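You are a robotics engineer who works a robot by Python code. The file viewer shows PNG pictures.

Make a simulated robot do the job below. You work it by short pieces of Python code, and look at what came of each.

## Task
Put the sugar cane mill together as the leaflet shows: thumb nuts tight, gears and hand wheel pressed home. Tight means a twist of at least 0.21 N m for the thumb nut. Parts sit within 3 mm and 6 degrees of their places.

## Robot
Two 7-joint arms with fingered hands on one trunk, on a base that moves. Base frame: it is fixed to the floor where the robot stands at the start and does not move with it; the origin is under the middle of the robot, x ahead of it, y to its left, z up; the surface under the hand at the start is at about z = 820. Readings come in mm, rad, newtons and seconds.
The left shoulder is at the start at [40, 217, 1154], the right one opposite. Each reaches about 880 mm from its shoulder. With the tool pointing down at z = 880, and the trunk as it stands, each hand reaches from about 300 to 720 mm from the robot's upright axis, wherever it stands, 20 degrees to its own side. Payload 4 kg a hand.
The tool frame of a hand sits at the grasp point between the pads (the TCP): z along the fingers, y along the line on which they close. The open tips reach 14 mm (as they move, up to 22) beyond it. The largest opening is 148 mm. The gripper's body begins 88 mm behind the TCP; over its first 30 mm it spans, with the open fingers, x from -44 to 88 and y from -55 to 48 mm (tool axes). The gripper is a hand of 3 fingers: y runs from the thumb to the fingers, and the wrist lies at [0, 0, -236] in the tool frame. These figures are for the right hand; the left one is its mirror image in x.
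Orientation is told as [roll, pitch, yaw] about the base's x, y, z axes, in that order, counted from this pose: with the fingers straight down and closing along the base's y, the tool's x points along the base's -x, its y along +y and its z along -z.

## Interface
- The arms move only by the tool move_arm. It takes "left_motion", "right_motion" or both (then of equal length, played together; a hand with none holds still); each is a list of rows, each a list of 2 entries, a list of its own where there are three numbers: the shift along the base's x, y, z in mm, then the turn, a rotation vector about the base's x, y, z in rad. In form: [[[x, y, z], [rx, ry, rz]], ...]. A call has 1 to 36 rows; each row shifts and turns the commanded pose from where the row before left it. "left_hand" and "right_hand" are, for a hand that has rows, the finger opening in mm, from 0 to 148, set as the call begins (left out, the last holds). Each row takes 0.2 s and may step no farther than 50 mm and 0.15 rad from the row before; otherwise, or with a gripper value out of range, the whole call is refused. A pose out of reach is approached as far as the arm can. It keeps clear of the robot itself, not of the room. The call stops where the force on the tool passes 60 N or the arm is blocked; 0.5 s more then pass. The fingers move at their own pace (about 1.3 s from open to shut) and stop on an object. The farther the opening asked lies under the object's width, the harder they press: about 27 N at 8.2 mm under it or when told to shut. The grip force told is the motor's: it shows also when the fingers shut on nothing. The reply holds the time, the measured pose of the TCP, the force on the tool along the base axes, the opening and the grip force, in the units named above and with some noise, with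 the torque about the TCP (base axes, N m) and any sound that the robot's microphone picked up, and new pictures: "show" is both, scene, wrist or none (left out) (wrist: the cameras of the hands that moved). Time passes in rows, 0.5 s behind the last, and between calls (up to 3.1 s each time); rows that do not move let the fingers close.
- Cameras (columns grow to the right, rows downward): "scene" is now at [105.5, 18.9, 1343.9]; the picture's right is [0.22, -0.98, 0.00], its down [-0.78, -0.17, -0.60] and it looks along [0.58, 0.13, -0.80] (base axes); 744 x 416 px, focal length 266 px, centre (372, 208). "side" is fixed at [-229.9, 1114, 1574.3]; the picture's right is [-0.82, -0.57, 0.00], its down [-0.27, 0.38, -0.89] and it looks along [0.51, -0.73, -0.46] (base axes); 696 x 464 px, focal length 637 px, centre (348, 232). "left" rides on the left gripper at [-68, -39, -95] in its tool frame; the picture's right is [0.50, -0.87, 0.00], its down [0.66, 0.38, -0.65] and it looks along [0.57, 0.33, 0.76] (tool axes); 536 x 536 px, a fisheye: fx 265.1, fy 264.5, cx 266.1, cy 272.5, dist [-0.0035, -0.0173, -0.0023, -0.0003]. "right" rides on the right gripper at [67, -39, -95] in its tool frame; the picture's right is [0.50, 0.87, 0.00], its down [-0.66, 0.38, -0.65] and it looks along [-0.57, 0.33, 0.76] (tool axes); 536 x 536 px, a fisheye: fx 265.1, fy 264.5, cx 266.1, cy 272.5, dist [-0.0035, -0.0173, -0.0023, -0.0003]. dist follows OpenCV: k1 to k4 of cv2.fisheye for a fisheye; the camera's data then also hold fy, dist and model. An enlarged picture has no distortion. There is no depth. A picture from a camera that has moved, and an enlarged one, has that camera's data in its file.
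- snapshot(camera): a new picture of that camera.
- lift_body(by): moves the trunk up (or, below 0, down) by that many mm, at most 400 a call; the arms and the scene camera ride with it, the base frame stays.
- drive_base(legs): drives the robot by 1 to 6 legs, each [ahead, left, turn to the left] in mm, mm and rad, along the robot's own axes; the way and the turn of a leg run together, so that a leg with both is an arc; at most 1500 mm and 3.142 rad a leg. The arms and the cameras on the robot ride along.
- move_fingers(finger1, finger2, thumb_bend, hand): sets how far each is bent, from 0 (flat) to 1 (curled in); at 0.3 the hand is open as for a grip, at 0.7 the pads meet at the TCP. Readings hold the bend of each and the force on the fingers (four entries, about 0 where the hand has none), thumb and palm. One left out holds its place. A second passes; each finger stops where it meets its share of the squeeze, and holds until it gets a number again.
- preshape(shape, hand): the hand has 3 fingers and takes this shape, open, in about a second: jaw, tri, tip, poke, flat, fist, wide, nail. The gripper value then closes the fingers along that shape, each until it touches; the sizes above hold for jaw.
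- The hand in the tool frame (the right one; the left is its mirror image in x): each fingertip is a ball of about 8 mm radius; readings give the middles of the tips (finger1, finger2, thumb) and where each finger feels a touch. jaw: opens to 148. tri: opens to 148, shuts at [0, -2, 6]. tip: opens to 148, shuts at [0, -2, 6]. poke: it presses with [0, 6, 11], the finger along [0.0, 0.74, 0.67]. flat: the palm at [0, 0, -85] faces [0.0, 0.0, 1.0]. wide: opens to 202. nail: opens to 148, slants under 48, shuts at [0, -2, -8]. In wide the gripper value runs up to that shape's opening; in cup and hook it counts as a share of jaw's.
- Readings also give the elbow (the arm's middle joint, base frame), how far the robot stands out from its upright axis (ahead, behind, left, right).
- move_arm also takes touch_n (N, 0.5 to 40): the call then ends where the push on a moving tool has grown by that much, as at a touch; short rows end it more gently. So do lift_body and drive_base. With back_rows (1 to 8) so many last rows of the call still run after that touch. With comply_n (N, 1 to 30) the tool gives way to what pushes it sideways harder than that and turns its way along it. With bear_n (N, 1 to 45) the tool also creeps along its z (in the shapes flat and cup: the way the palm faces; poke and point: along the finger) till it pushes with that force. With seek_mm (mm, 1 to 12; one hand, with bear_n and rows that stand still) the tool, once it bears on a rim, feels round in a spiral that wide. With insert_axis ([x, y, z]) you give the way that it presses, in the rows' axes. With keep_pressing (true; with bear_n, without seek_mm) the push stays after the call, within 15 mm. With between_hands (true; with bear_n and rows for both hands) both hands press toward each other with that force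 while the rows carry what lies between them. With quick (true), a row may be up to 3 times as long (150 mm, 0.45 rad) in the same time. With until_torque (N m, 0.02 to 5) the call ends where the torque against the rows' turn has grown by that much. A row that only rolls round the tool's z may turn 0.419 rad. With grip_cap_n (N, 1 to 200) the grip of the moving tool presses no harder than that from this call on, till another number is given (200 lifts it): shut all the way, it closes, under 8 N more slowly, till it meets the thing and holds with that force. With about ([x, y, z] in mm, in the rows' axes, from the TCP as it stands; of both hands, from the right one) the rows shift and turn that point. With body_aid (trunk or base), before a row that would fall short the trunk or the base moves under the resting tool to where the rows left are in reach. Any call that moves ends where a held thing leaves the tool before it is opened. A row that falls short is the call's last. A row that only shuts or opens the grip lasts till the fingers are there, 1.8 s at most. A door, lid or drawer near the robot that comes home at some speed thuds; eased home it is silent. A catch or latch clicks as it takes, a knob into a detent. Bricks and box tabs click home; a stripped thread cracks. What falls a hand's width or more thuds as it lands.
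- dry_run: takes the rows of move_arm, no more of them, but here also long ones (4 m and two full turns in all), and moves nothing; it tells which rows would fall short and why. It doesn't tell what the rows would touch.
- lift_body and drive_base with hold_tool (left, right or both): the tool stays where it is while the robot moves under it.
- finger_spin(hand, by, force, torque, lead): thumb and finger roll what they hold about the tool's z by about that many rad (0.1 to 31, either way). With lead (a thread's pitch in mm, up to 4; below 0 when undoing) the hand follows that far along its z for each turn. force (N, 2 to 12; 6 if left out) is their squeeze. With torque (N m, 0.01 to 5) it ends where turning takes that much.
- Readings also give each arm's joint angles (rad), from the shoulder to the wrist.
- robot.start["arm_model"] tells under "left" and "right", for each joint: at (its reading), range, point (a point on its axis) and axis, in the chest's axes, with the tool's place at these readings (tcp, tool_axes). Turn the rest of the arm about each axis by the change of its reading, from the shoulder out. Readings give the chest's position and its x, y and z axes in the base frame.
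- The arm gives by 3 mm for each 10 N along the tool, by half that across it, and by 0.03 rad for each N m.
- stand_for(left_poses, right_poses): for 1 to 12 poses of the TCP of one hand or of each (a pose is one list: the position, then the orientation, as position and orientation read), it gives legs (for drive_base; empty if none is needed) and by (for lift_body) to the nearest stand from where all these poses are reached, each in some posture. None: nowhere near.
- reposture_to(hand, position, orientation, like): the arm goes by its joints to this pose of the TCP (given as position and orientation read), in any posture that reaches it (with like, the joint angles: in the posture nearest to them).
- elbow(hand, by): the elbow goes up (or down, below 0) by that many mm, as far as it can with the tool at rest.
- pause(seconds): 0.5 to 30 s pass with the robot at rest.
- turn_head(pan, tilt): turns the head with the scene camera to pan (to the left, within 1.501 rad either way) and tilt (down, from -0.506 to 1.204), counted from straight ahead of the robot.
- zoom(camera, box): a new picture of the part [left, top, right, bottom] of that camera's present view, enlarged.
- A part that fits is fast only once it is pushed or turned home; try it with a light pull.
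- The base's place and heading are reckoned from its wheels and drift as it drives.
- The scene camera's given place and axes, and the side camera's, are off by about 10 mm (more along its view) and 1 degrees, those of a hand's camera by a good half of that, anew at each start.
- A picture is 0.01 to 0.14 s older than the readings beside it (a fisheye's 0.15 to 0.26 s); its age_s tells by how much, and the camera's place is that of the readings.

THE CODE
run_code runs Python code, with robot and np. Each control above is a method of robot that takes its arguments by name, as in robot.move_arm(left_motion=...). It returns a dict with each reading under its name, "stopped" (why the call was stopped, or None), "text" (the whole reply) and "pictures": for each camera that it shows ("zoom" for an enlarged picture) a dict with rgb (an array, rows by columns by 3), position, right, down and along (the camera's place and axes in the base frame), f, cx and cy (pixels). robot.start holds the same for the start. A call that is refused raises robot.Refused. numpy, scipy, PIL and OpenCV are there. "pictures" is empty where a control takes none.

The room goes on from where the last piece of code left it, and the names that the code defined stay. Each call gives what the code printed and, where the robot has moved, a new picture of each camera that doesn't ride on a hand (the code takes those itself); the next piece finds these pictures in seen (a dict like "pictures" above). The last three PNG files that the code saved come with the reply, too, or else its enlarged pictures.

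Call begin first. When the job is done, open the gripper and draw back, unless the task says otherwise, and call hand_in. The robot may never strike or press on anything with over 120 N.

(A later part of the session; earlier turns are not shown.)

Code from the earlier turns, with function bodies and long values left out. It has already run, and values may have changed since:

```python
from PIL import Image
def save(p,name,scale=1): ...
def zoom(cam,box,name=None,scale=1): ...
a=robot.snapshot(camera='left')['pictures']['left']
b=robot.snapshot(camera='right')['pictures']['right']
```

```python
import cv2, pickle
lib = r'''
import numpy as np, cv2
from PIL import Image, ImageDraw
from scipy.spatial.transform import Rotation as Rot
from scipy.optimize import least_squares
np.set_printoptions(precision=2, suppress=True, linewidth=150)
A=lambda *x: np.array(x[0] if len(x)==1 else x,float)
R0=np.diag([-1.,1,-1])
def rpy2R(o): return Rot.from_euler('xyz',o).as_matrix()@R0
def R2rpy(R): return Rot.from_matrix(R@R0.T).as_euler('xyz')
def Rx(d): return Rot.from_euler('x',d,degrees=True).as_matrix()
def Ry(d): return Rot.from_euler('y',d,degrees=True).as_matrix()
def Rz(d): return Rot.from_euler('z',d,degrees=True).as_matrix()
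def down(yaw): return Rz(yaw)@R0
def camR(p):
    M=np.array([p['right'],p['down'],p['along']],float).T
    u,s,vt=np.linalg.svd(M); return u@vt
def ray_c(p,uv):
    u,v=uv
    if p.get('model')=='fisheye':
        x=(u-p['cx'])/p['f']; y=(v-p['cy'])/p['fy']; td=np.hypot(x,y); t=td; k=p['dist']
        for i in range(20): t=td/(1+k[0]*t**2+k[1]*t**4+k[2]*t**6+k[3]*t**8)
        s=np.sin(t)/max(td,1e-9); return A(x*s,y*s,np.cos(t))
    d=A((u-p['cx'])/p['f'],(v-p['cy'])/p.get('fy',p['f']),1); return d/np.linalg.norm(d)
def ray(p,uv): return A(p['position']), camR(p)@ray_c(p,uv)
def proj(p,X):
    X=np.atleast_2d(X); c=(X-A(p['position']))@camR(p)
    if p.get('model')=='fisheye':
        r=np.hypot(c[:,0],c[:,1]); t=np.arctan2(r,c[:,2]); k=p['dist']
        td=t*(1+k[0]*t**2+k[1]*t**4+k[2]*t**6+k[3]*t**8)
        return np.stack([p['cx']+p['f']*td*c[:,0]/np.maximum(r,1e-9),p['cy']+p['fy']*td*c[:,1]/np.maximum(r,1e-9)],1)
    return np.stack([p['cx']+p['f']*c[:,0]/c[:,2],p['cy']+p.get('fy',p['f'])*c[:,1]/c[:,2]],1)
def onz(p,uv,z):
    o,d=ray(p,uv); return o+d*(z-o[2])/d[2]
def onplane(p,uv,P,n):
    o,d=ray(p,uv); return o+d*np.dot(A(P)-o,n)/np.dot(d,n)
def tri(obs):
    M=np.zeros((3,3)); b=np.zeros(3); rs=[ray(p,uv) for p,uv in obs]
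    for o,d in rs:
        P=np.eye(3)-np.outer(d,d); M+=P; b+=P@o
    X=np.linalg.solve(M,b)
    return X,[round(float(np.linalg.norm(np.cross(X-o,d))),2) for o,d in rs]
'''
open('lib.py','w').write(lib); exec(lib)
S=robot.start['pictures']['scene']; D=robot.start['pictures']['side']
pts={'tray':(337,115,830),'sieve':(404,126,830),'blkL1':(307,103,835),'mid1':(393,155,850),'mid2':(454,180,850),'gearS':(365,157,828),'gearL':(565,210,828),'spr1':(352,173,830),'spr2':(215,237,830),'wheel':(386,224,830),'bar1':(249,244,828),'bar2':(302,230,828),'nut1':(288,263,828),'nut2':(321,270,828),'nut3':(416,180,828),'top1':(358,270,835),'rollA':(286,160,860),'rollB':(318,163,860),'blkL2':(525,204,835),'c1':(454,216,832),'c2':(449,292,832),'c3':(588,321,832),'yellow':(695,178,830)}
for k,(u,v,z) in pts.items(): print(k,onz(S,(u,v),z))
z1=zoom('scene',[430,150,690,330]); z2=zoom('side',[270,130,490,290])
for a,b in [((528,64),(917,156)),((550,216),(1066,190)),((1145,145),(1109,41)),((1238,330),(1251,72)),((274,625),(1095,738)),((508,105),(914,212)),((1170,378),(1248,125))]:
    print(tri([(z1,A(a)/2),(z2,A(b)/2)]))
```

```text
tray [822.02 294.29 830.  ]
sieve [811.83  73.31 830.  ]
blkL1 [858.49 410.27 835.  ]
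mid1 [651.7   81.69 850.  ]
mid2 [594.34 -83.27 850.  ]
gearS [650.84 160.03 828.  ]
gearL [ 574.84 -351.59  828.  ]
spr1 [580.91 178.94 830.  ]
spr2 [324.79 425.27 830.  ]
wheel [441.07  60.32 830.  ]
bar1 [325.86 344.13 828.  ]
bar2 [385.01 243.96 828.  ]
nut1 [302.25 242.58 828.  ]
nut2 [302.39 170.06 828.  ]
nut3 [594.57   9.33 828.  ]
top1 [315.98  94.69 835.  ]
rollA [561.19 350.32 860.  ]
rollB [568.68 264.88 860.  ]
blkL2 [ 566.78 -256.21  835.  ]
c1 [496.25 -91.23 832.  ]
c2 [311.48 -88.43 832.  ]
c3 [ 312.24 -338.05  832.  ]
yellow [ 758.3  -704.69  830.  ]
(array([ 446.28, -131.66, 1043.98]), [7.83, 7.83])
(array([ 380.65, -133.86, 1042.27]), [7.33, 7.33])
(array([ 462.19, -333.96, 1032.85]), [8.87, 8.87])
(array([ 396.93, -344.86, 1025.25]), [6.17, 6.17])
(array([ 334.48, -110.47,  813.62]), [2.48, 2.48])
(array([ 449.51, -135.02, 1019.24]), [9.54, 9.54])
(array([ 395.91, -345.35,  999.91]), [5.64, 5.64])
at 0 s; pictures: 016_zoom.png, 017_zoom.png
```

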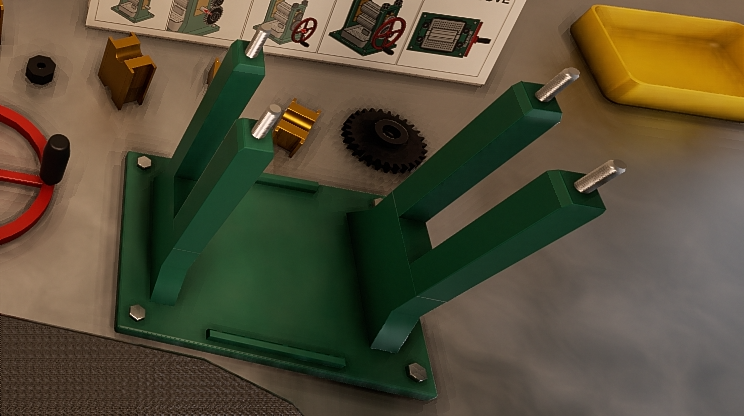

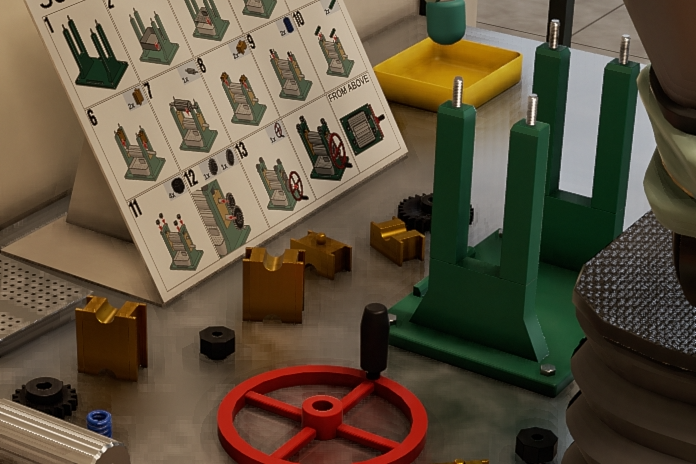

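```python
lib2 = r'''
ST={'r':robot.start}
def upd(r):
    if 'right_position' in r: ST['r']=r
    return r
def pose(h):
    r=ST['r']; return A(r[h+'_position']), rpy2R(r[h+'_orientation'])
def rep(h,r=None,full=False):
    r=r or ST['r']
    print(h,'pos',r[h+'_position'],'rpy',np.round(np.degrees(r[h+'_orientation']),1),'F',r[h+'_force'],'T',r[h+'_torque'],'gap',r[h+'_finger_gap'],'grip',r[h+'_grip_force'],'stop:',r['stopped'])
    if full: print('   tips',r[h+'_fingertips'],'ff',r[h+'_finger forces'],'bend',r[h+'_bend'],'q',r[h+'_joint angles'],'elb',r[h+'_elbow'])
def extra(r):
    keys=('t:','left_','right_','trunk','robot x','stands','chest','head')
    L=[l for l in r['text'].split('\n') if not l.startswith(keys) or 'touch' in l or 'mean' in l]
    if L: print('   >>',' | '.join(L))
def mkrows(dp,rv,step=30,rstep=0.12,n=None):
    n=n or max(1,int(np.ceil(max(np.linalg.norm(dp)/step,np.linalg.norm(rv)/rstep))))
    return [[[float(x) for x in A(dp)/n],[float(x) for x in A(rv)/n]] for i in range(n)]
def mv(h,rows,grip=None,**kw):
    if grip is not None: kw[h+'_hand']=float(grip)
    for i in range(0,len(rows),36):
        r=upd(robot.move_arm(**{h+'_motion':rows[i:i+36]},**kw)); extra(r)
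        if r['stopped']: break
    return r
Z=[[0,0,0],[0,0,0]]
def rel(h,dp,rv=(0,0,0),step=30,rstep=0.12,hold=0,**kw):
    return mv(h,mkrows(dp,rv,step,rstep)+[Z]*hold,**kw)
def delta(h,p,R):
    p0,Ra=pose(h)
    dp=np.zeros(3) if p is None else A(p)-p0
    rv=np.zeros(3) if R is None else Rot.from_matrix(R@Ra.T).as_rotvec()
    return dp,rv
def goto(h,p=None,R=None,step=30,rstep=0.12,hold=0,**kw):
    dp,rv=delta(h,p,R)
    r=rel(h,dp,rv,step,rstep,hold,**kw)
    dp,rv=delta(h,p,R)
    if 'touch_n' not in kw and (np.linalg.norm(dp)>3 or np.linalg.norm(rv)>0.03): print('   !! off',dp,np.degrees(rv))
    return r
def dry(h,way):
    p0,Ra=pose(h); rows=[]
    for p,R in way:
        p=p0 if p is None else A(p); R=Ra if R is None else R
        rows.append([[float(x) for x in p-p0],[float(x) for x in Rot.from_matrix(R@Ra.T).as_rotvec()]]); p0,Ra=p,R
    r=robot.dry_run(**{h+'_motion':rows}); print('dry:',r['text']); return r
def pause(s=0.5): return upd(robot.pause(seconds=s))
def fing(h,g,n=1,**kw): return mv(h,[Z]*n,grip=g,**kw)
def snap(cam): return robot.snapshot(camera=cam)['pictures'][cam]
def zoom(cam,box,name=None,scale=1):
    p=robot.zoom(camera=cam,box=[float(b) for b in box])['pictures']['zoom']; p['cam']=cam
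    if name: save(p,name,scale)
    return p
'''
open('lib2.py','w').write(lib2); exec(lib2)
r=pause(); print(r['text'])
p=zoom('right',[20,140,260,380],'a.png',2)
print({k:v for k,v in p.items() if k!='rgb'},p['rgb'].shape)
b=snap('right'); print({k:v for k,v in b.items() if k!='rgb'})
P,R=pose('right'); print(R.T@(b['position']-P), R.T@camR(b))
```

```text
t: 0.5
left_position: [286.9, 253.3, 1262.0]
left_orientation: [-0.001, 0.002, 0.001]
left_force: [0.4, 0.3, 0.7]
left_mean force: [-0.22, 0.09, -0.21]
left_torque: [0.03, -0.02, -0.01]
left_finger_gap: 147.8
left_grip_force: 0.1
left_shape: jaw
left_bend: [0.3, 0.3, 0.3]
left_finger forces: [0.0, 0.1, 0.1, 0.0, 0.0, 0.1]
left_fingertips: [[-70.3, 41.1, 5.7], [72.0, 40.9, 6.2], [-0.1, -81.8, 5.9]]
left_joint angles: [-0.052, 2.443, 0.731, 1.929, -1.232, 2.053, -1.473]
left_elbow: [74.4, 434.1, 1444.5]
right_position: [442.6, -93.1, 1256.4]
right_orientation: [0.0, 0.004, 0.001]
right_force: [0.3, 0.8, 0.6]
right_mean force: [0.09, -0.03, -0.18]
right_torque: [0.0, -0.03, 0.02]
right_finger_gap: 147.9
right_grip_force: 0.1
right_shape: jaw
right_bend: [0.3, 0.3, 0.3]
right_finger forces: [0.0, 0.1, 0.0, 0.0, 0.0, 0.0]
right_fingertips: [[70.6, 41.7, 6.5], [-71.2, 40.9, 6.3], [-0.2, -81.6, 6.6]]
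right_joint angles: [2.321, 0.354, -1.649, 1.381, -1.801, 2.388, 1.772]
right_elbow: [299.2, -313.6, 1393.0]
trunk travel left (down, up): [-325.0, 181.0]
robot x, y, heading: [-1.0, 1.1, 0.002]
stands out: [525.0, 276.0, 517.0, 383.0]
chest position: [4.9, 0.9, 1153.6]
chest axes: [[1.0, 0.0, -0.0033], [0.0, 1.0, -0.0007], [0.0033, 0.0007, 1.0]]
head pan, tilt: [0.218, 0.927]
{'position': array([ 375.4, -132.2, 1350.9]), 'right': array([-0.5 ,  0.87, -0.  ]), 'down': array([0.66, 0.38, 0.65]), 'along': array([ 0.56,  0.33, -0.76]), 'f': 321.3, 'cx': 543.3, 'cy': 304.2, 'age_s': 0.191, 'cam': 'right'} (536, 536, 3)
{'position': array([ 375.4, -132.2, 1350.9]), 'right': array([-0.5 ,  0.87, -0.  ]), 'down': array([0.66, 0.38, 0.65]), 'along': array([ 0.56,  0.33, -0.76]), 'f': 265.1, 'cx': 266.1, 'cy': 272.5, 'fy': 264.5, 'dist': array([-0.  , -0.02, -0.  , -0.  ]), 'model': 'fisheye', 'age_s': 0.191}
[ 67.62 -39.03 -94.23] [[ 0.5  -0.65 -0.57]
 [ 0.87  0.38  0.32]
 [ 0.   -0.65  0.76]]
at 1 s; pictures: scene, side, a.png
```

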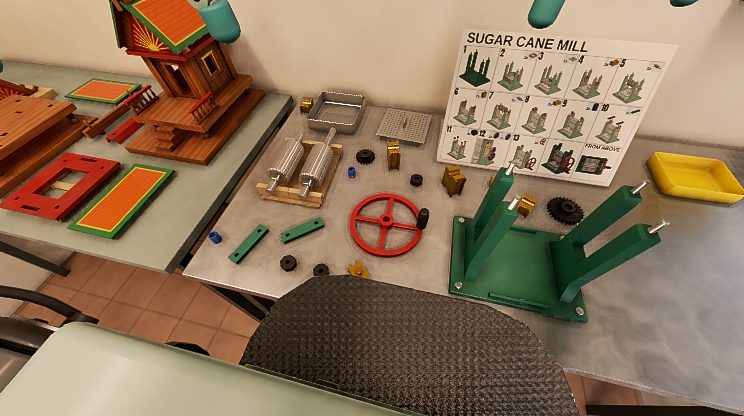

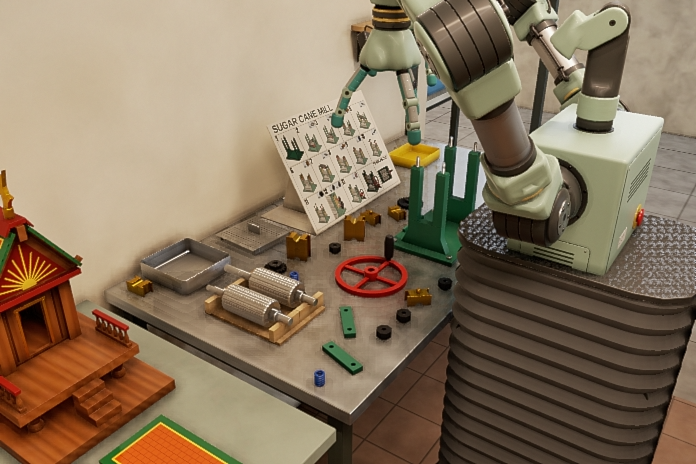

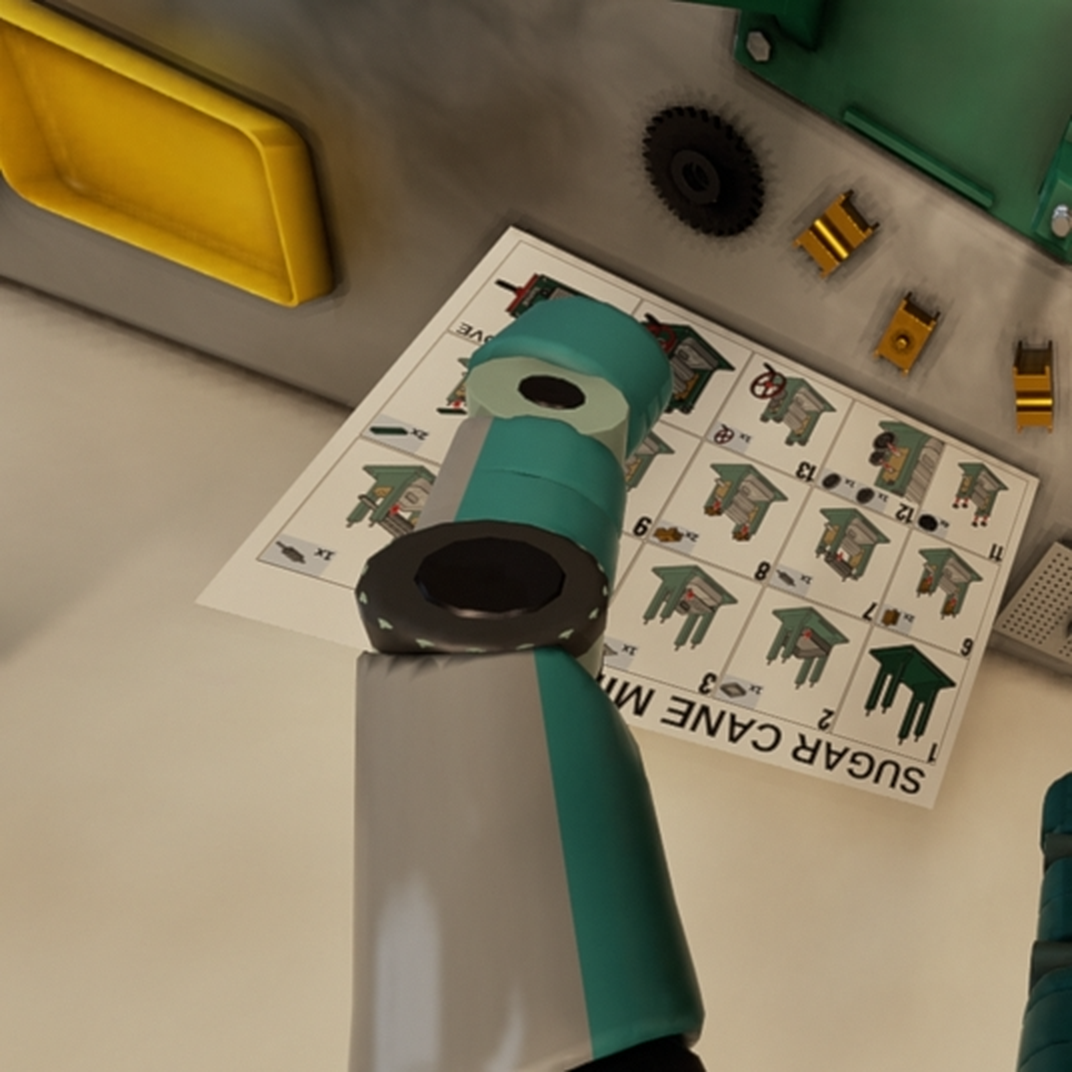

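```python
lib3=r'''
def avgpose(h,n=4):
    Ps=[];Rs=[]
    for i in range(n):
        pause(); P,R=pose(h); Ps.append(P); Rs.append(R)
    return np.mean(Ps,0), Rot.from_matrix(np.array(Rs)).mean().as_matrix()
def setcam(p,Pc,Rc):
    p['position']=Pc; p['right'],p['down'],p['along']=Rc.T; return p
def fixcam(p,h,TP):
    p['tool']=TP; p['hand']=h
    t,Rc=HE[h]; return setcam(p,TP[0]+TP[1]@t,TP[1]@Rc)
def look(h,X,size,TP,name=None,scale=1):
    # size: half width in mm around world point X
    b=dict(FE); fixcam(b,h,TP); uv=proj(b,X)[0]
    hw=max(45,size/np.linalg.norm(A(X)-b['position'])*265)
    box=np.clip([uv[0]-hw,uv[1]-hw,uv[0]+hw,uv[1]+hw],0,536)
    p=zoom(h,box,name,scale); return fixcam(p,h,TP)
'''
open('lib3.py','w').write(lib3); exec(lib3)
FE={k:v for k,v in b.items() if k!='rgb'}
HE={}
for h in ['left','right']:
    ts=[];Rs=[]
    for i in range(3):
        pause(); q=snap(h); P,R=pose(h); ts.append(R.T@(q['position']-P)); Rs.append(R.T@camR(q))
    HE[h]=(np.mean(ts,0),Rot.from_matrix(np.array(Rs)).mean().as_matrix()); print(h,np.array(ts),HE[h][1])
HE0=dict(HE)
CAL={'right':[],'left':[]}
def calshot(h):
    TP=avgpose(h)
    f=fixcam(snap(h),h,TP)
    d={'TP':TP,'fe':f}
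    try: d['leaf']=look(h,(690,-210,950),220,TP)
    except Exception as e: print(e)
    try: d['mill']=look(h,(410,-220,950),160,TP)
    except Exception as e: print(e)
    CAL[h].append(d); return d
calshot('right')
way=[((470,-200,1230),down(-30)),((480,-300,1200),down(-10)),((450,-330,1220),down(30)),((480,-250,1220),down(-70))]
dry('right',way)
```

```text
left [[-67.25 -38.43 -93.4 ]
 [-67.07 -38.56 -93.5 ]
 [-67.15 -38.43 -93.5 ]] [[ 0.5   0.66  0.57]
 [-0.87  0.38  0.33]
 [-0.   -0.65  0.76]]
right [[ 67.62 -39.03 -94.23]
 [ 67.62 -39.03 -94.23]
 [ 67.62 -39.03 -94.23]] [[ 0.5  -0.65 -0.57]
 [ 0.87  0.38  0.32]
 [ 0.   -0.65  0.76]]
dry: every row is in reach
right fingertips at the last pose, as now bent (base frame): [[492.0, -171.0, 1214.0], [541.0, -304.0, 1215.0], [401.0, -279.0, 1215.0]]
at 6 s; pictures: scene, side, 039_zoom.png, 040_zoom.png
```

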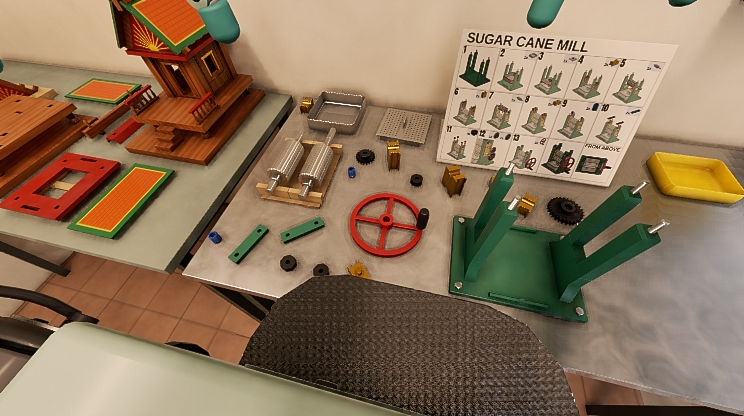

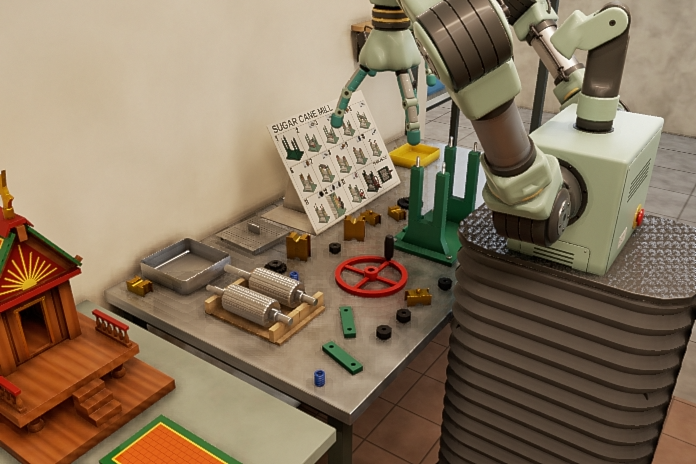

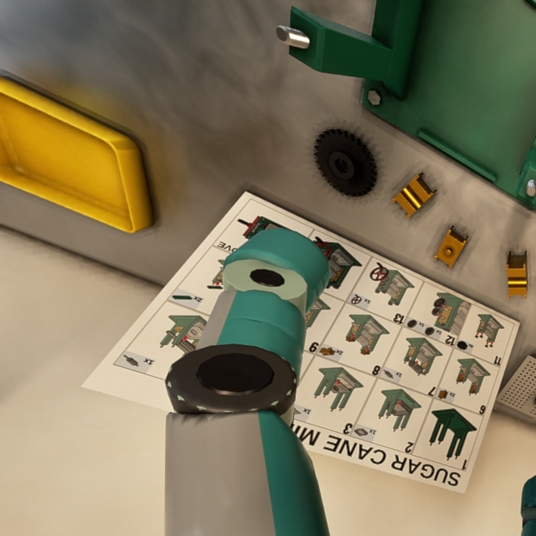

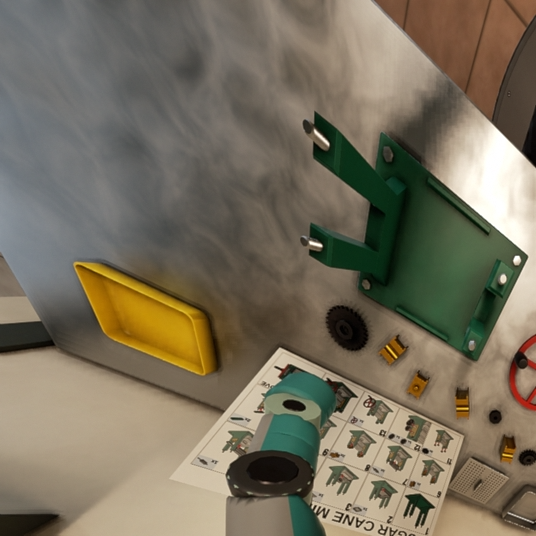

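```python
def fixcam(p,h,TP):
    if 'given' not in p: p['given']=(A(p['position']),camR(p))
    p['tool']=TP; p['hand']=h
    t,Rc=HE[h]; return setcam(p,TP[0]+TP[1]@t,TP[1]@Rc)
def calshot(h):
    TP=avgpose(h,1)
    f=fixcam(snap(h),h,TP)
    d={'TP':TP,'fe':f}
    try: d['leaf']=look(h,(690,-210,950),190,TP)
    except Exception as e: print(e)
    CAL[h].append(d)
    P,R=TP; print(P,R.T@(f['given'][0]-P),np.degrees(Rot.from_matrix(HE0[h][1].T@R.T@f['given'][1]).as_rotvec()))
    return d
CAL['right']=[]
calshot('right')
way=[((470,-200,1230),down(-30)),((480,-300,1180),down(-10)),((450,-330,1220),down(30)),((480,-350,1180),down(60)),((450,-250,1200),Ry(-30)@down(0)),((480,-200,1180),Ry(-35)@down(-40)),((500,-150,1200),down(-70)),((500,-100,1200),down(-100)),((520,-220,1200),Ry(10)@down(-30))]
dry('right',way)
for P,R in way:
    r=goto('right',P,R); rep('right'); calshot('right')
def mosaic(ps,name,cols=3,size=None):
    ims=[np.asarray(p['rgb'] if isinstance(p,dict) else p).astype(np.uint8) for p in ps]
    if size: ims=[cv2.resize(i,(size,int(size*i.shape[0]/i.shape[1])),interpolation=cv2.INTER_AREA if size<i.shape[1] else cv2.INTER_CUBIC) for i in ims]
    H=max(i.shape[0] for i in ims); W=max(i.shape[1] for i in ims); rows=(len(ims)+cols-1)//cols
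    M=np.zeros((H*rows,W*cols,3),np.uint8)
    for k,i in enumerate(ims): M[(k//cols)*H:(k//cols)*H+i.shape[0],(k%cols)*W:(k%cols)*W+i.shape[1]]=i
    Image.fromarray(M).save(name)
mosaic([d['leaf'] for d in CAL['right']],'a.png',4,380)
mosaic([d['fe'] for d in CAL['right']],'b.png',4,380)
```

```text
[ 443.1  -92.4 1256.3] [ 67.62 -39.03 -94.23] [0. 0. 0.]
dry: right hand would fall short: row 8 (row 8: joint 6, 7 at its end (1 is at the shoulder); short by 10.0 mm and 0.105 rad; another posture of the arm reaches the last pose; with body_aid the robot looks for a place from which the rows are in reach)
right fingertips at the last pose, as now bent (base frame): [[477.0, -150.0, 1202.0], [598.0, -221.0, 1181.0], [477.0, -292.0, 1202.0]]
   >> right joints allow a turn about the tool's z of: [1.047, -5.061]
right pos [468.7, -200.5, 1230.2] rpy [  0.2  -0.2 -30.2] F [0.1, 0.6, 0.0] T [-0.01, 0.04, 0.02] gap 147.9 grip 0.0 stop: None
[ 469.3 -200.1 1231.3] [ 68.38 -38.92 -93.19] [0.12 0.15 0.14]
   >> right joints allow a turn about the tool's z of: [1.745, -4.538]
right pos [480.8, -301.1, 1178.4] rpy [ 0.   0.  -9.9] F [0.3, 0.8, 0.3] T [0.0, -0.01, -0.02] gap 147.9 grip 0.0 stop: None
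[ 481.1 -300.2 1179.5] [ 68.97 -39.87 -94.5 ] [ 0.03  0.16 -0.03]
   >> right joints allow a turn about the tool's z of: [2.443, -3.84]
   !! off [3.3 0.3 0.6] [0.12 0.14 0.03]
right pos [446.7, -330.3, 1219.4] rpy [-0.2 -0.1 30. ] F [-0.2, 0.3, 0.6] T [-0.02, -0.01, 0.01] gap 147.9 grip 0.0 stop: None
[ 446.9 -330.1 1218.9] [ 67.77 -40.66 -95.03] [ 0.13  0.21 -0.05]
   >> right joints allow a turn about the tool's z of: [3.142, -3.142]
right pos [481.1, -350.3, 1180.8] rpy [ 0.1 -0.2 60.2] F [0.3, 0.6, 0.9] T [-0.03, 0.02, -0.06] gap 147.9 grip 0.0 stop: None
[ 481.3 -350.  1180.9] [ 68.86 -38.42 -95.41] [ 0.07  0.21 -0.04]
   >> right joints allow a turn about the tool's z of: [1.396, -5.061]
right pos [450.4, -251.3, 1199.3] rpy [  0.4 -29.8  -0.5] F [0.9, -0.1, 0.5] T [-0.01, 0.0, 0.0] gap 147.9 grip 0.0 stop: None
[ 450.3 -251.3 1198.6] [ 67.7  -38.76 -96.03] [0.17 0.01 0.01]
   >> right joints allow a turn about the tool's z of: [0.524, -6.109]
   !! off [ 1.5 -1.9 -2.3] [ 0.29 -0.29  0.23]
right pos [478.5, -198.1, 1182.3] rpy [ 23.8 -26.1 -45.7] F [-0.3, -0.7, 0.3] T [0.0, -0.01, 0.02] gap 147.9 grip 0.0 stop: None
[ 478.9 -197.8 1182.1] [ 68.6  -39.04 -94.06] [ 0.02  0.25 -0.02]
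   >> right joints allow a turn about the tool's z of: [0.175, -5.934]
right pos [500.3, -150.8, 1200.0] rpy [  0.3   0.  -69.9] F [0.4, -0.3, 0.5] T [-0.02, 0.0, 0.02] gap 147.9 grip 0.0 stop: None
[ 500.7 -150.1 1199.2] [ 66.75 -39.06 -95.58] [ 0.03  0.22 -0.05]
   >> right hand out of reach, approached as far as the arm can: row 5 (row 5: joint 6, 7 at its end (1 is at the shoulder); short by 9.0 mm and 0.105 rad) | right joints allow a turn about the tool's z of: [0.0, -6.283]
   !! off [-0.9 10.3 -0.7] [ 0.21 -0.14 -5.86]
right pos [500.9, -110.3, 1200.7] rpy [ -0.1  -0.2 -94.1] F [0.7, -0.9, 0.0] T [0.02, -0.03, 0.0] gap 147.9 grip 0.1 stop: None
[ 500.9 -110.4 1200.7] [ 67.59 -39.31 -94.83] [0.16 0.14 0.13]
   >> right joints allow a turn about the tool's z of: [1.396, -4.712]
right pos [521.1, -221.4, 1201.4] rpy [ -5.1   9.  -30.6] F [0.1, 0.5, -0.3] T [0.01, 0.03, 0.0] gap 147.9 grip 0.0 stop: None
[ 521.1 -221.2 1201.3] [ 70.32 -40.13 -95.63] [0.06 0.25 0.01]
at 30 s; pictures: scene, side, a.png, b.png
```

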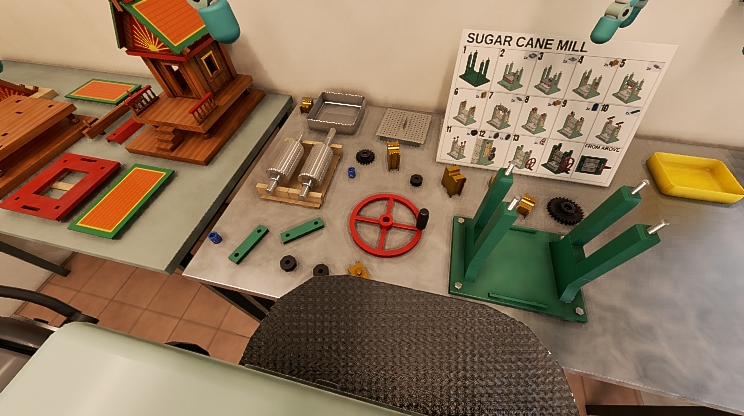

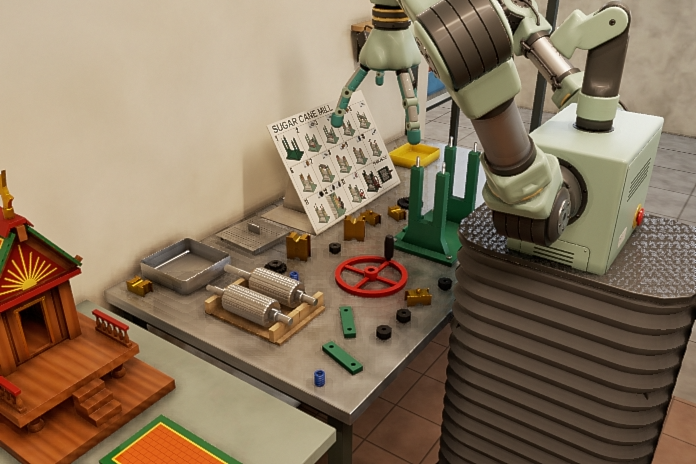

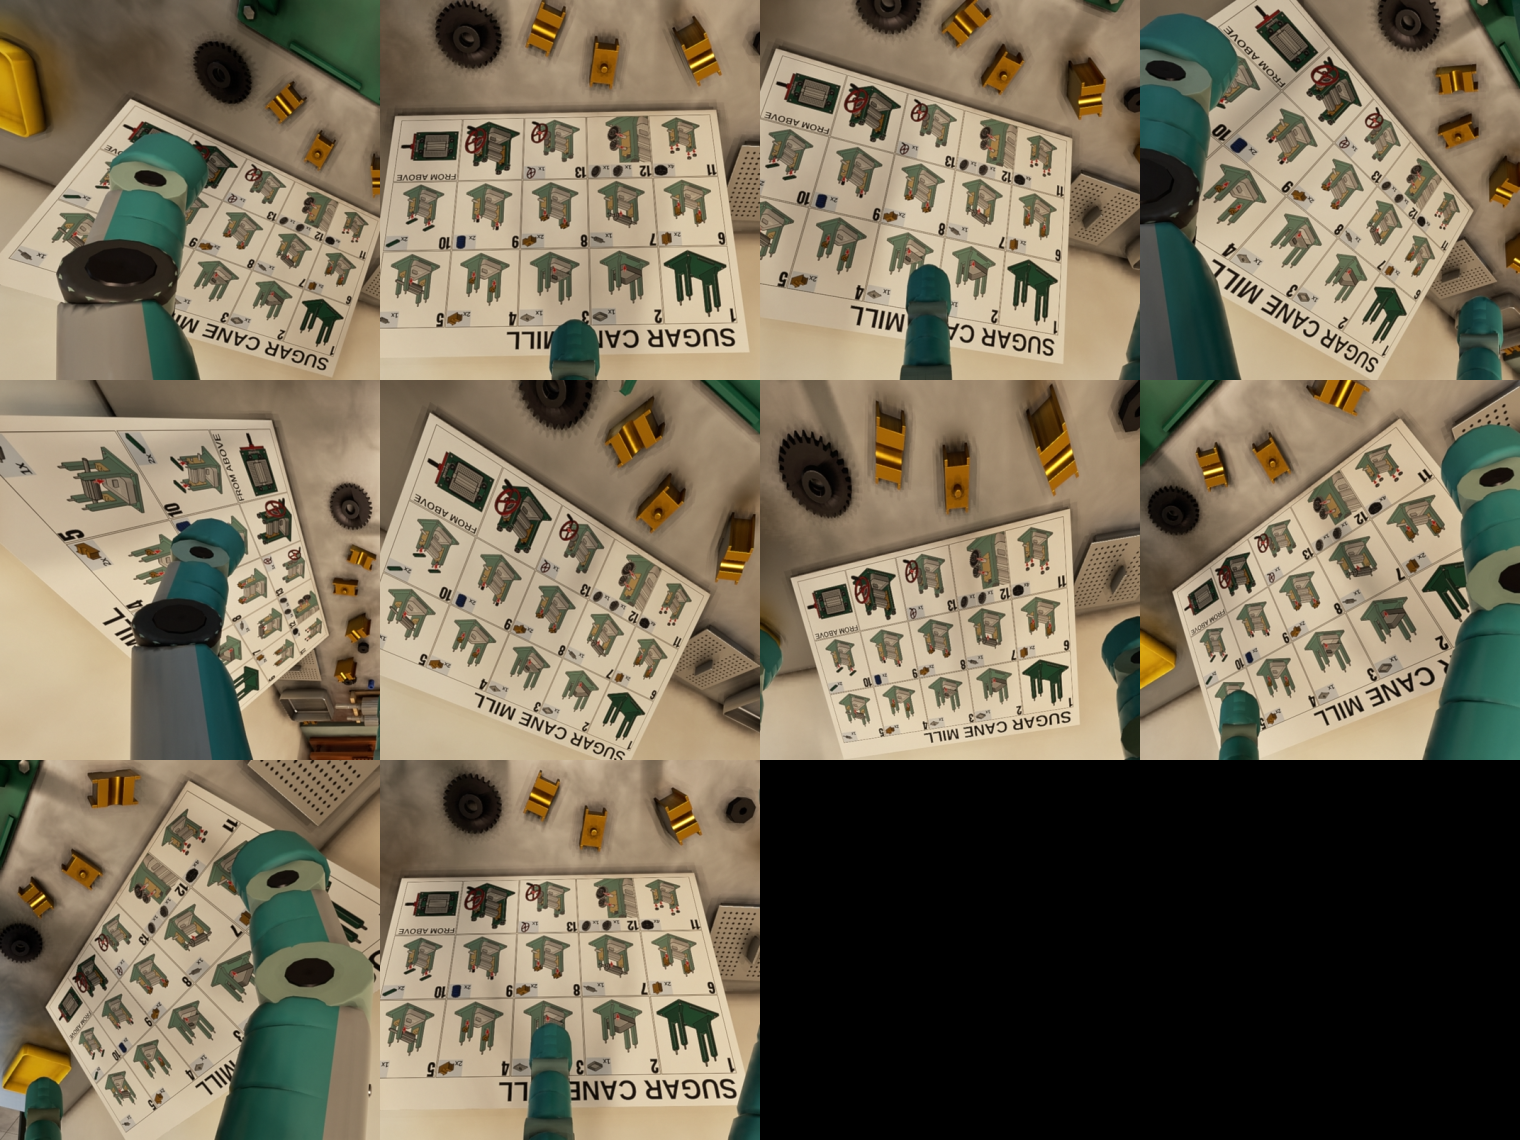

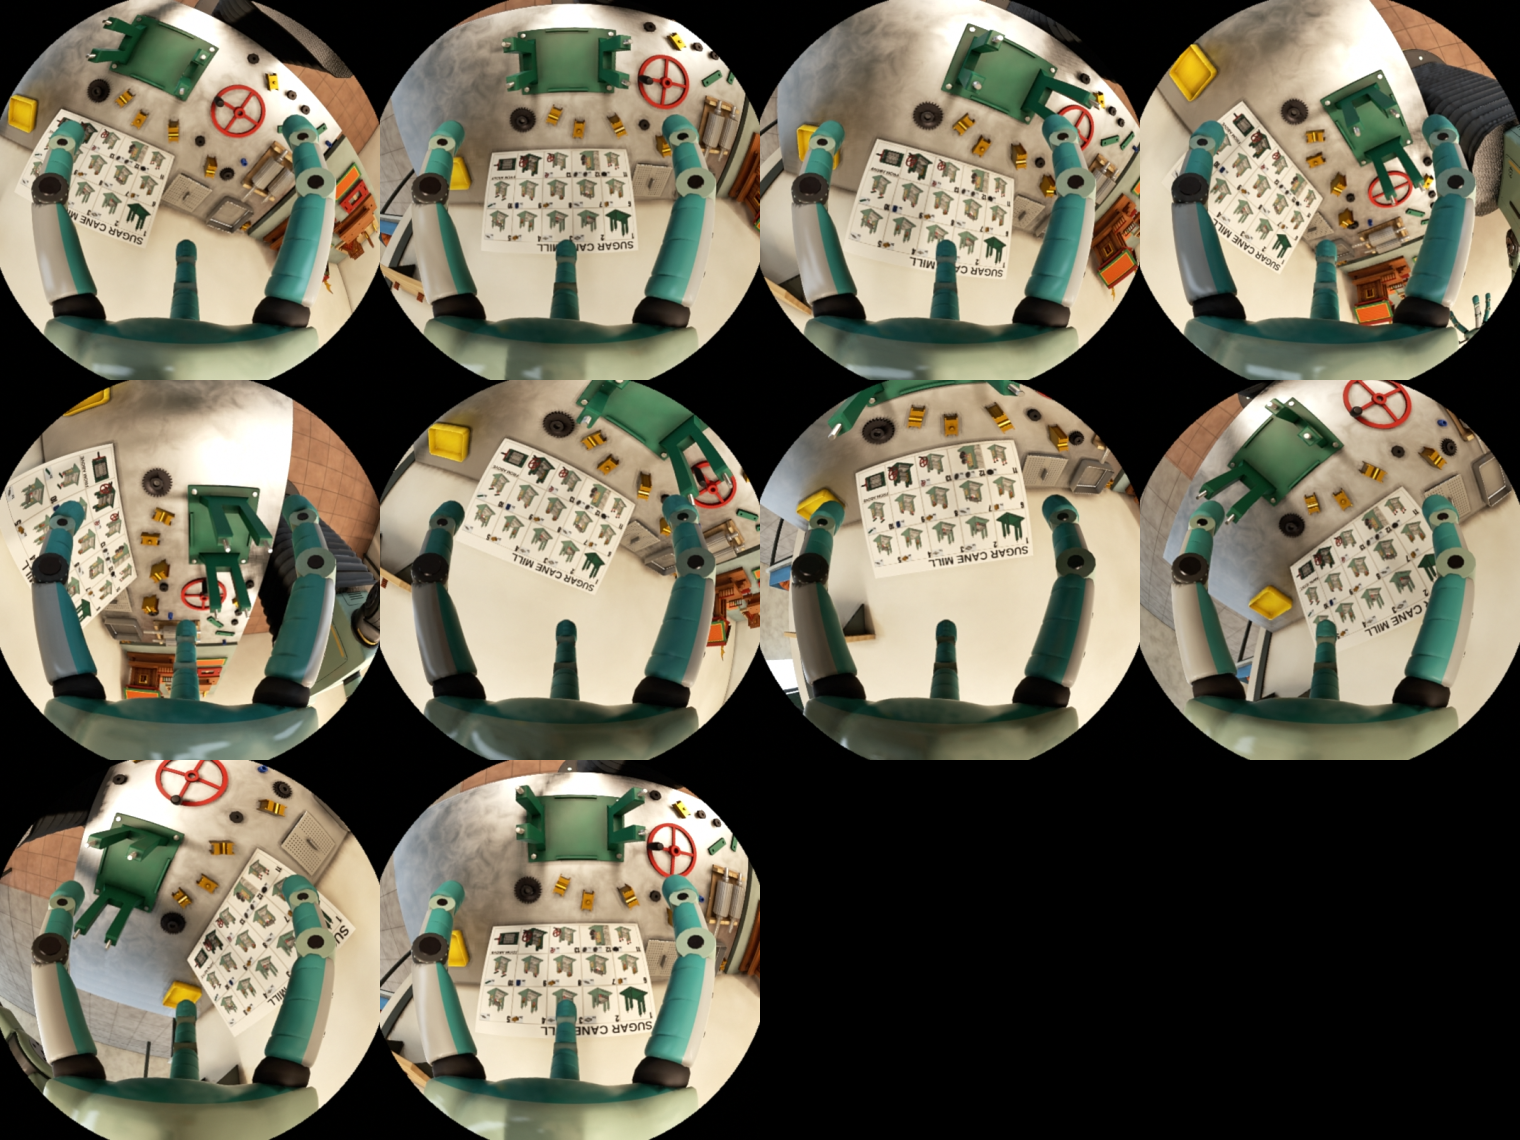

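```python
def withpose(p,PR):
    q=dict(p); return setcam(q,PR[0],PR[1])
L=[withpose(d['leaf'],d['leaf']['given']) for d in CAL['right']]
s=536/380
c_bl=tri([(L[1],A(716-380,110)*s),(L[2],A(1072-760,139)*s),(L[6],A(1071-760,509-380)*s),(L[9],A(695-380,873-760)*s)])
c_br=tri([(L[1],A(394-380,116)*s),(L[2],A(776-760,49)*s),(L[6],A(791-760,577-380)*s),(L[9],A(400-380,878-760)*s)])
c_tl=tri([(L[1],A(749-380,351)*s),(L[2],A(1063-760,363)*s),(L[6],A(1080-760,724-380)*s)])
print(c_bl,c_br,c_tl)
O=c_bl[0]; ex=c_br[0]-O; W=np.linalg.norm(ex); ex/=W; ey=c_tl[0]-O; ey-=ex*(ey@ex); Hh=np.linalg.norm(ey); ey/=Hh; print(W,Hh,ex,ey)
def rect(p,O,ex,ey,W,H,k=2.0):
    # picture of plane: col = a*k, row = (H-b)*k
    a,b=np.meshgrid(np.arange(int(W*k))/k,H-np.arange(int(H*k))/k)
    X=O+a.reshape(-1,1)*ex+b.reshape(-1,1)*ey
    uv=proj(p,X).astype(np.float32).reshape(a.shape+(2,))
    return cv2.remap(np.asarray(p['rgb']).astype(np.uint8),uv[...,0],uv[...,1],cv2.INTER_CUBIC)
ref=rect(L[1],O,ex,ey,W,Hh)
sift=cv2.SIFT_create(4000)
def gray(i): return cv2.cvtColor(i,cv2.COLOR_RGB2GRAY)
gref=gray(ref)
pts0=cv2.goodFeaturesToTrack(gref,400,0.02,10).reshape(-1,2)
kr,dr=sift.detectAndCompute(gref,None)
def matchleaf(p):
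    im=gray(rect(p,O,ex,ey,W,Hh)); k,dsc=sift.detectAndCompute(im,None)
    m=[a for a,b in cv2.BFMatcher().knnMatch(dr,dsc,k=2) if a.distance<0.8*b.distance]
    a=np.array([kr[x.queryIdx].pt for x in m]); b=np.array([k[x.trainIdx].pt for x in m])
    Hm,inl=cv2.findHomography(a,b,cv2.RANSAC,1.2); inl=inl.ravel()>0
    a,b=a[inl],b[inl]
    X=O+b[:,:1]/2*ex+(Hh-b[:,1:]/2)*ey
    return a,proj(p,X)
MT=[matchleaf(p) for p in L]; print([len(m[0]) for m in MT])
Image.fromarray(ref).save('a.png')
```

```text
(array([647.29, -22.7 , 825.48]), [0.59, 1.3, 2.3, 2.85]) (array([ 650.78, -439.98,  830.73]), [1.16, 1.79, 1.05, 0.61]) (array([ 796.88,  -20.07, 1081.86]), [0.68, 0.75, 0.78])
417.3270420157723 296.8314687180598 [ 0.01 -1.    0.01] [0.5  0.02 0.86]
[620, 3233, 1095, 932, 546, 1060, 917, 891, 717, 1164]
at 30 s; pictures: a.png
```

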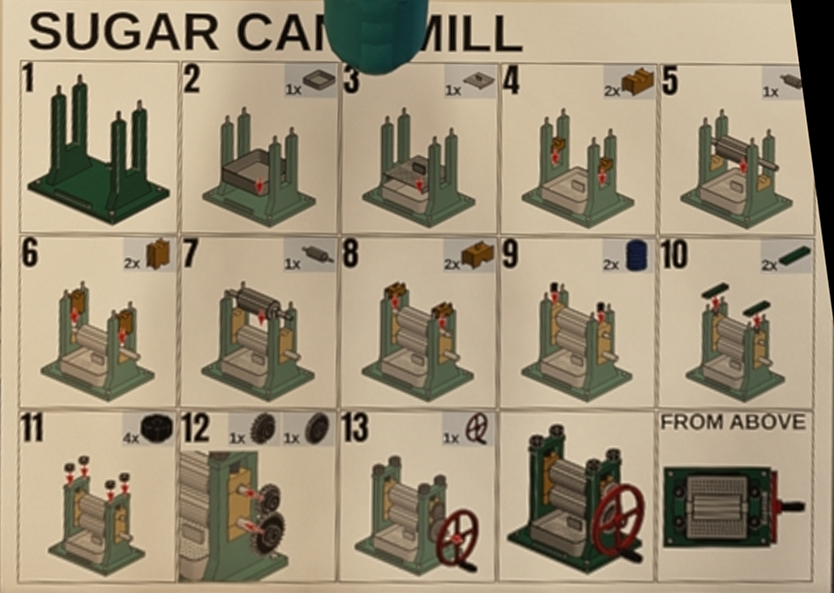

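```python
def leafX(x,a):
    u=np.c_[a[:,0]/800-0.5,a[:,1]/600-0.5,np.ones(len(a))]
    return (u@x[:9].reshape(3,3).T)/(1+u[:,:2]@x[9:11])[:,None]
M0=np.array([ex*400,-ey*300,O+ex*200+ey*(Hh-150)]).T
x0=np.r_[M0.ravel(),0,0]
def applyd(PR,d): return PR[0]+PR[1]@d[:3], PR[1]@Rot.from_rotvec(d[3:6]).as_matrix()
def fit(base,pics,MT,x0,off=0.5):
    def res(x):
        out=[]
        for PR,p,(a,uv) in zip(base,pics,MT):
            q=withpose(p,applyd(PR,x[11:17])); ix=np.linspace(0,len(a)-1,150).astype(int)
            out.append((proj(q,leafX(x,a[ix]))-(uv[ix]+off))/p['f']*400)
        return out
    s=least_squares(lambda x:np.concatenate(res(x)).ravel(),np.r_[x0,np.zeros(6)],x_scale='jac')
    print([round(float(np.sqrt((o**2).mean())),2) for o in res(s.x)], s.x[11:14],np.degrees(s.x[14:17]))
    return s.x
given=[d['leaf']['given'] for d in CAL['right']]
tool=[(d['TP'][0]+d['TP'][1]@HE0['right'][0],d['TP'][1]@HE0['right'][1]) for d in CAL['right']]
for off in (0,0.5):
    xg=fit(given,L,MT,x0,off); xt=fit(tool,L,MT,x0,off)
# per-view PnP
for i,(PR,p,(a,uv)) in enumerate(zip(given,L,MT)):
    PRc=applyd(PR,xg[11:17])
    s=least_squares(lambda d:(proj(withpose(p,applyd(PRc,d)),leafX(xg,a))-uv-0.5).ravel(),np.zeros(6),x_scale='jac')
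    print(i,np.sqrt((s.fun**2).mean()).round(2),PRc[1]@s.x[:3],np.degrees(PRc[1]@s.x[3:]),' tool-given',tool[i][0]-PR[0])
```

```text
[0.82, 0.71, 0.29, 0.45, 0.29, 0.39, 0.38, 0.72, 0.37, 0.5] [ 3.16  0.67 -1.17] [-0.19 -0.34  0.81]
[0.27, 0.23, 0.37, 0.78, 0.5, 0.78, 0.71, 0.42, 0.23, 0.37] [ 6.03  1.21 -0.98] [ 0.06 -0.43  0.7 ]
[0.84, 0.72, 0.29, 0.47, 0.3, 0.37, 0.39, 0.72, 0.34, 0.49] [ 2.72  0.14 -1.33] [-0.19 -0.34  0.81]
[0.29, 0.19, 0.35, 0.75, 0.45, 0.78, 0.68, 0.41, 0.21, 0.4] [ 5.58  0.68 -1.15] [ 0.05 -0.43  0.7 ]
0 0.16 [-1.81 -0.46  0.49] [0.03 0.04 0.1 ]  tool-given [0. 0. 0.]
1 0.02 [ 0.61 -0.8   1.38] [-0.05  0.04  0.09]  tool-given [ 0.6  -0.48  1.05]
2 0.16 [0.33 0.15 0.28] [-0.02  0.08  0.05]  tool-given [ 1.47  0.59 -0.27]
3 0.16 [-0.81  0.36  0.89] [-0.   -0.04 -0.01]  tool-given [-0.68  1.49 -0.8 ]
4 0.2 [ 0.01  0.5  -0.44] [ 0.   -0.03 -0.09]  tool-given [ 1.15  0.78 -1.17]
5 0.16 [-0.22 -1.08 -0.13] [0.09 0.01 0.02]  tool-given [ 0.97 -0.26 -1.53]
6 0.16 [ 1.07 -1.22  0.9 ] [0.15 0.13 0.02]  tool-given [ 0.52 -0.62  0.57]
7 0.16 [-0.19  0.26  0.04] [ 0.09  0.09 -0.07]  tool-given [-0.27  0.82 -1.35]
8 0.16 [ 1.1  -1.38  0.83] [0.13 0.12 0.09]  tool-given [ 0.28  0.01 -0.6 ]
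9 0.16 [ 1.51 -0.36 -0.54] [-0.06  0.05  0.09]  tool-given [ 2.59 -0.41 -1.9 ]
at 30 s; pictures: none, as the robot has not moved
```

```python
def fit2(base,pics,MT,x0,sp=0.6,sr=0.0012,fixleaf=False):
    n=len(base)
    def res(x):
        out=[];pr=[]
        xl=x0[:11] if fixleaf else x
        for i,(PR,p,(a,uv)) in enumerate(zip(base,pics,MT)):
            d=x[17+6*i:23+6*i]
            PRn=(PR[0]+d[:3],Rot.from_rotvec(d[3:]).as_matrix()@PR[1])
            q=withpose(p,applyd(PRn,x[11:17])); ix=np.linspace(0,len(a)-1,120).astype(int)
            out.append(((proj(q,leafX(xl,a[ix]))-(uv[ix]+0.5))/0.3).ravel()); pr.append(np.r_[d[:3]/sp,d[3:]/sr])
        return np.concatenate(out+pr)
    s=least_squares(res,np.r_[x0[:11],np.zeros(6+6*n)],x_scale='jac')
    d=s.x[17:].reshape(n,6); print('he',s.x[11:14],np.degrees(s.x[14:17]),'rms',d[:,:3].std(0),np.degrees(d[:,3:].std(0)))
    C=np.linalg.pinv(s.jac.T@s.jac); print('  sd',np.sqrt(np.diag(C))[11:14],np.degrees(np.sqrt(np.diag(C))[14:17]))
    return s.x
xg=fit2(given,L,MT,xg); xt=fit2(tool,L,MT,xt)
print(xg[17:].reshape(-1,6)*[1,1,1,57,57,57]); print(xt[17:].reshape(-1,6)*[1,1,1,57,57,57])
for i in range(6):
    r=pause(); q=snap('right'); print(r['right_position'],r['right_orientation'],q['position'],np.round(q['along']*1000,1),r['robot x, y, heading'],r['chest position'])
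```

```text
he [ 4.36  0.98 -0.66] [-0.13 -0.57  0.86] rms [0.55 0.37 0.46] [0.03 0.03 0.05]
  sd [0.45 0.67 0.93] [0.04 0.07 0.07]
he [ 4.41 -0.03 -1.31] [-0.   -0.31  0.78] rms [0.47 0.33 0.53] [0.03 0.03 0.06]
  sd [0.45 0.67 0.93] [0.04 0.07 0.07]
[[-0.57 -0.15 -0.23  0.02  0.07  0.03]
 [ 0.11 -0.19  0.87 -0.06 -0.04  0.03]
 [-0.42  0.11  0.27  0.02  0.03  0.02]
 [-0.56  0.32  0.74  0.03 -0.02  0.01]
 [ 0.55  0.41 -0.28  0.02  0.01 -0.05]
 [-0.28 -0.35 -0.17 -0.01 -0.01 -0.03]
 [ 0.64 -0.37 -0.24 -0.01  0.   -0.05]
 [-0.73  0.78 -0.39  0.05 -0.01 -0.09]
 [ 0.39 -0.39  0.01  0.02 -0.02  0.09]
 [ 0.87 -0.18 -0.59 -0.04 -0.01  0.03]]
[[ 0.04  0.31 -0.38 -0.   -0.03 -0.02]
 [ 0.47  0.17 -0.64  0.    0.02 -0.05]
 [-0.58 -0.33 -0.1  -0.01  0.    0.05]
 [ 0.56 -0.44  0.79 -0.02 -0.03  0.05]
 [-0.01  0.42  0.02  0.05  0.06  0.  ]
 [-0.84 -0.23  0.82  0.    0.   -0.13]
 [ 0.69  0.18 -0.84  0.03  0.01  0.05]
 [-0.1  -0.01  0.08 -0.04 -0.04 -0.02]
 [ 0.1  -0.49 -0.17  0.06 -0.   -0.  ]
 [-0.32  0.41  0.43 -0.01 -0.    0.08]]
[521.1, -221.2, 1201.3] [-0.089, 0.157, -0.534] [ 458.6 -220.8 1309.9] [ 507.6    1.5 -861.5] [-1.0, 1.1, 0.002] [4.4, 1.1, 1153.1]
[521.1, -221.3, 1201.3] [-0.089, 0.157, -0.534] [ 458.7 -220.9 1309.9] [ 507.6    1.5 -861.5] [-1.0, 1.1, 0.002] [4.4, 1.1, 1153.1]
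[521.1, -221.3, 1201.3] [-0.089, 0.157, -0.534] [ 458.6 -220.9 1309.9] [ 507.6    1.5 -861.5] [-1.0, 1.1, 0.002] [4.4, 1.1, 1153.1]
[521.1, -221.3, 1201.3] [-0.089, 0.157, -0.534] [ 458.6 -220.9 1309.9] [ 507.6    1.5 -861.5] [-1.0, 1.1, 0.002] [4.4, 1.1, 1153.1]
[521.1, -221.3, 1201.3] [-0.089, 0.157, -0.534] [ 458.6 -220.9 1309.9] [ 507.6    1.4 -861.5] [-1.0, 1.1, 0.002] [4.4, 1.1, 1153.1]
[521.1, -221.3, 1201.3] [-0.089, 0.157, -0.534] [ 458.6 -220.9 1309.9] [ 507.6    1.5 -861.5] [-1.0, 1.1, 0.002] [4.4, 1.1, 1153.1]
at 33 s; pictures: scene, side
```

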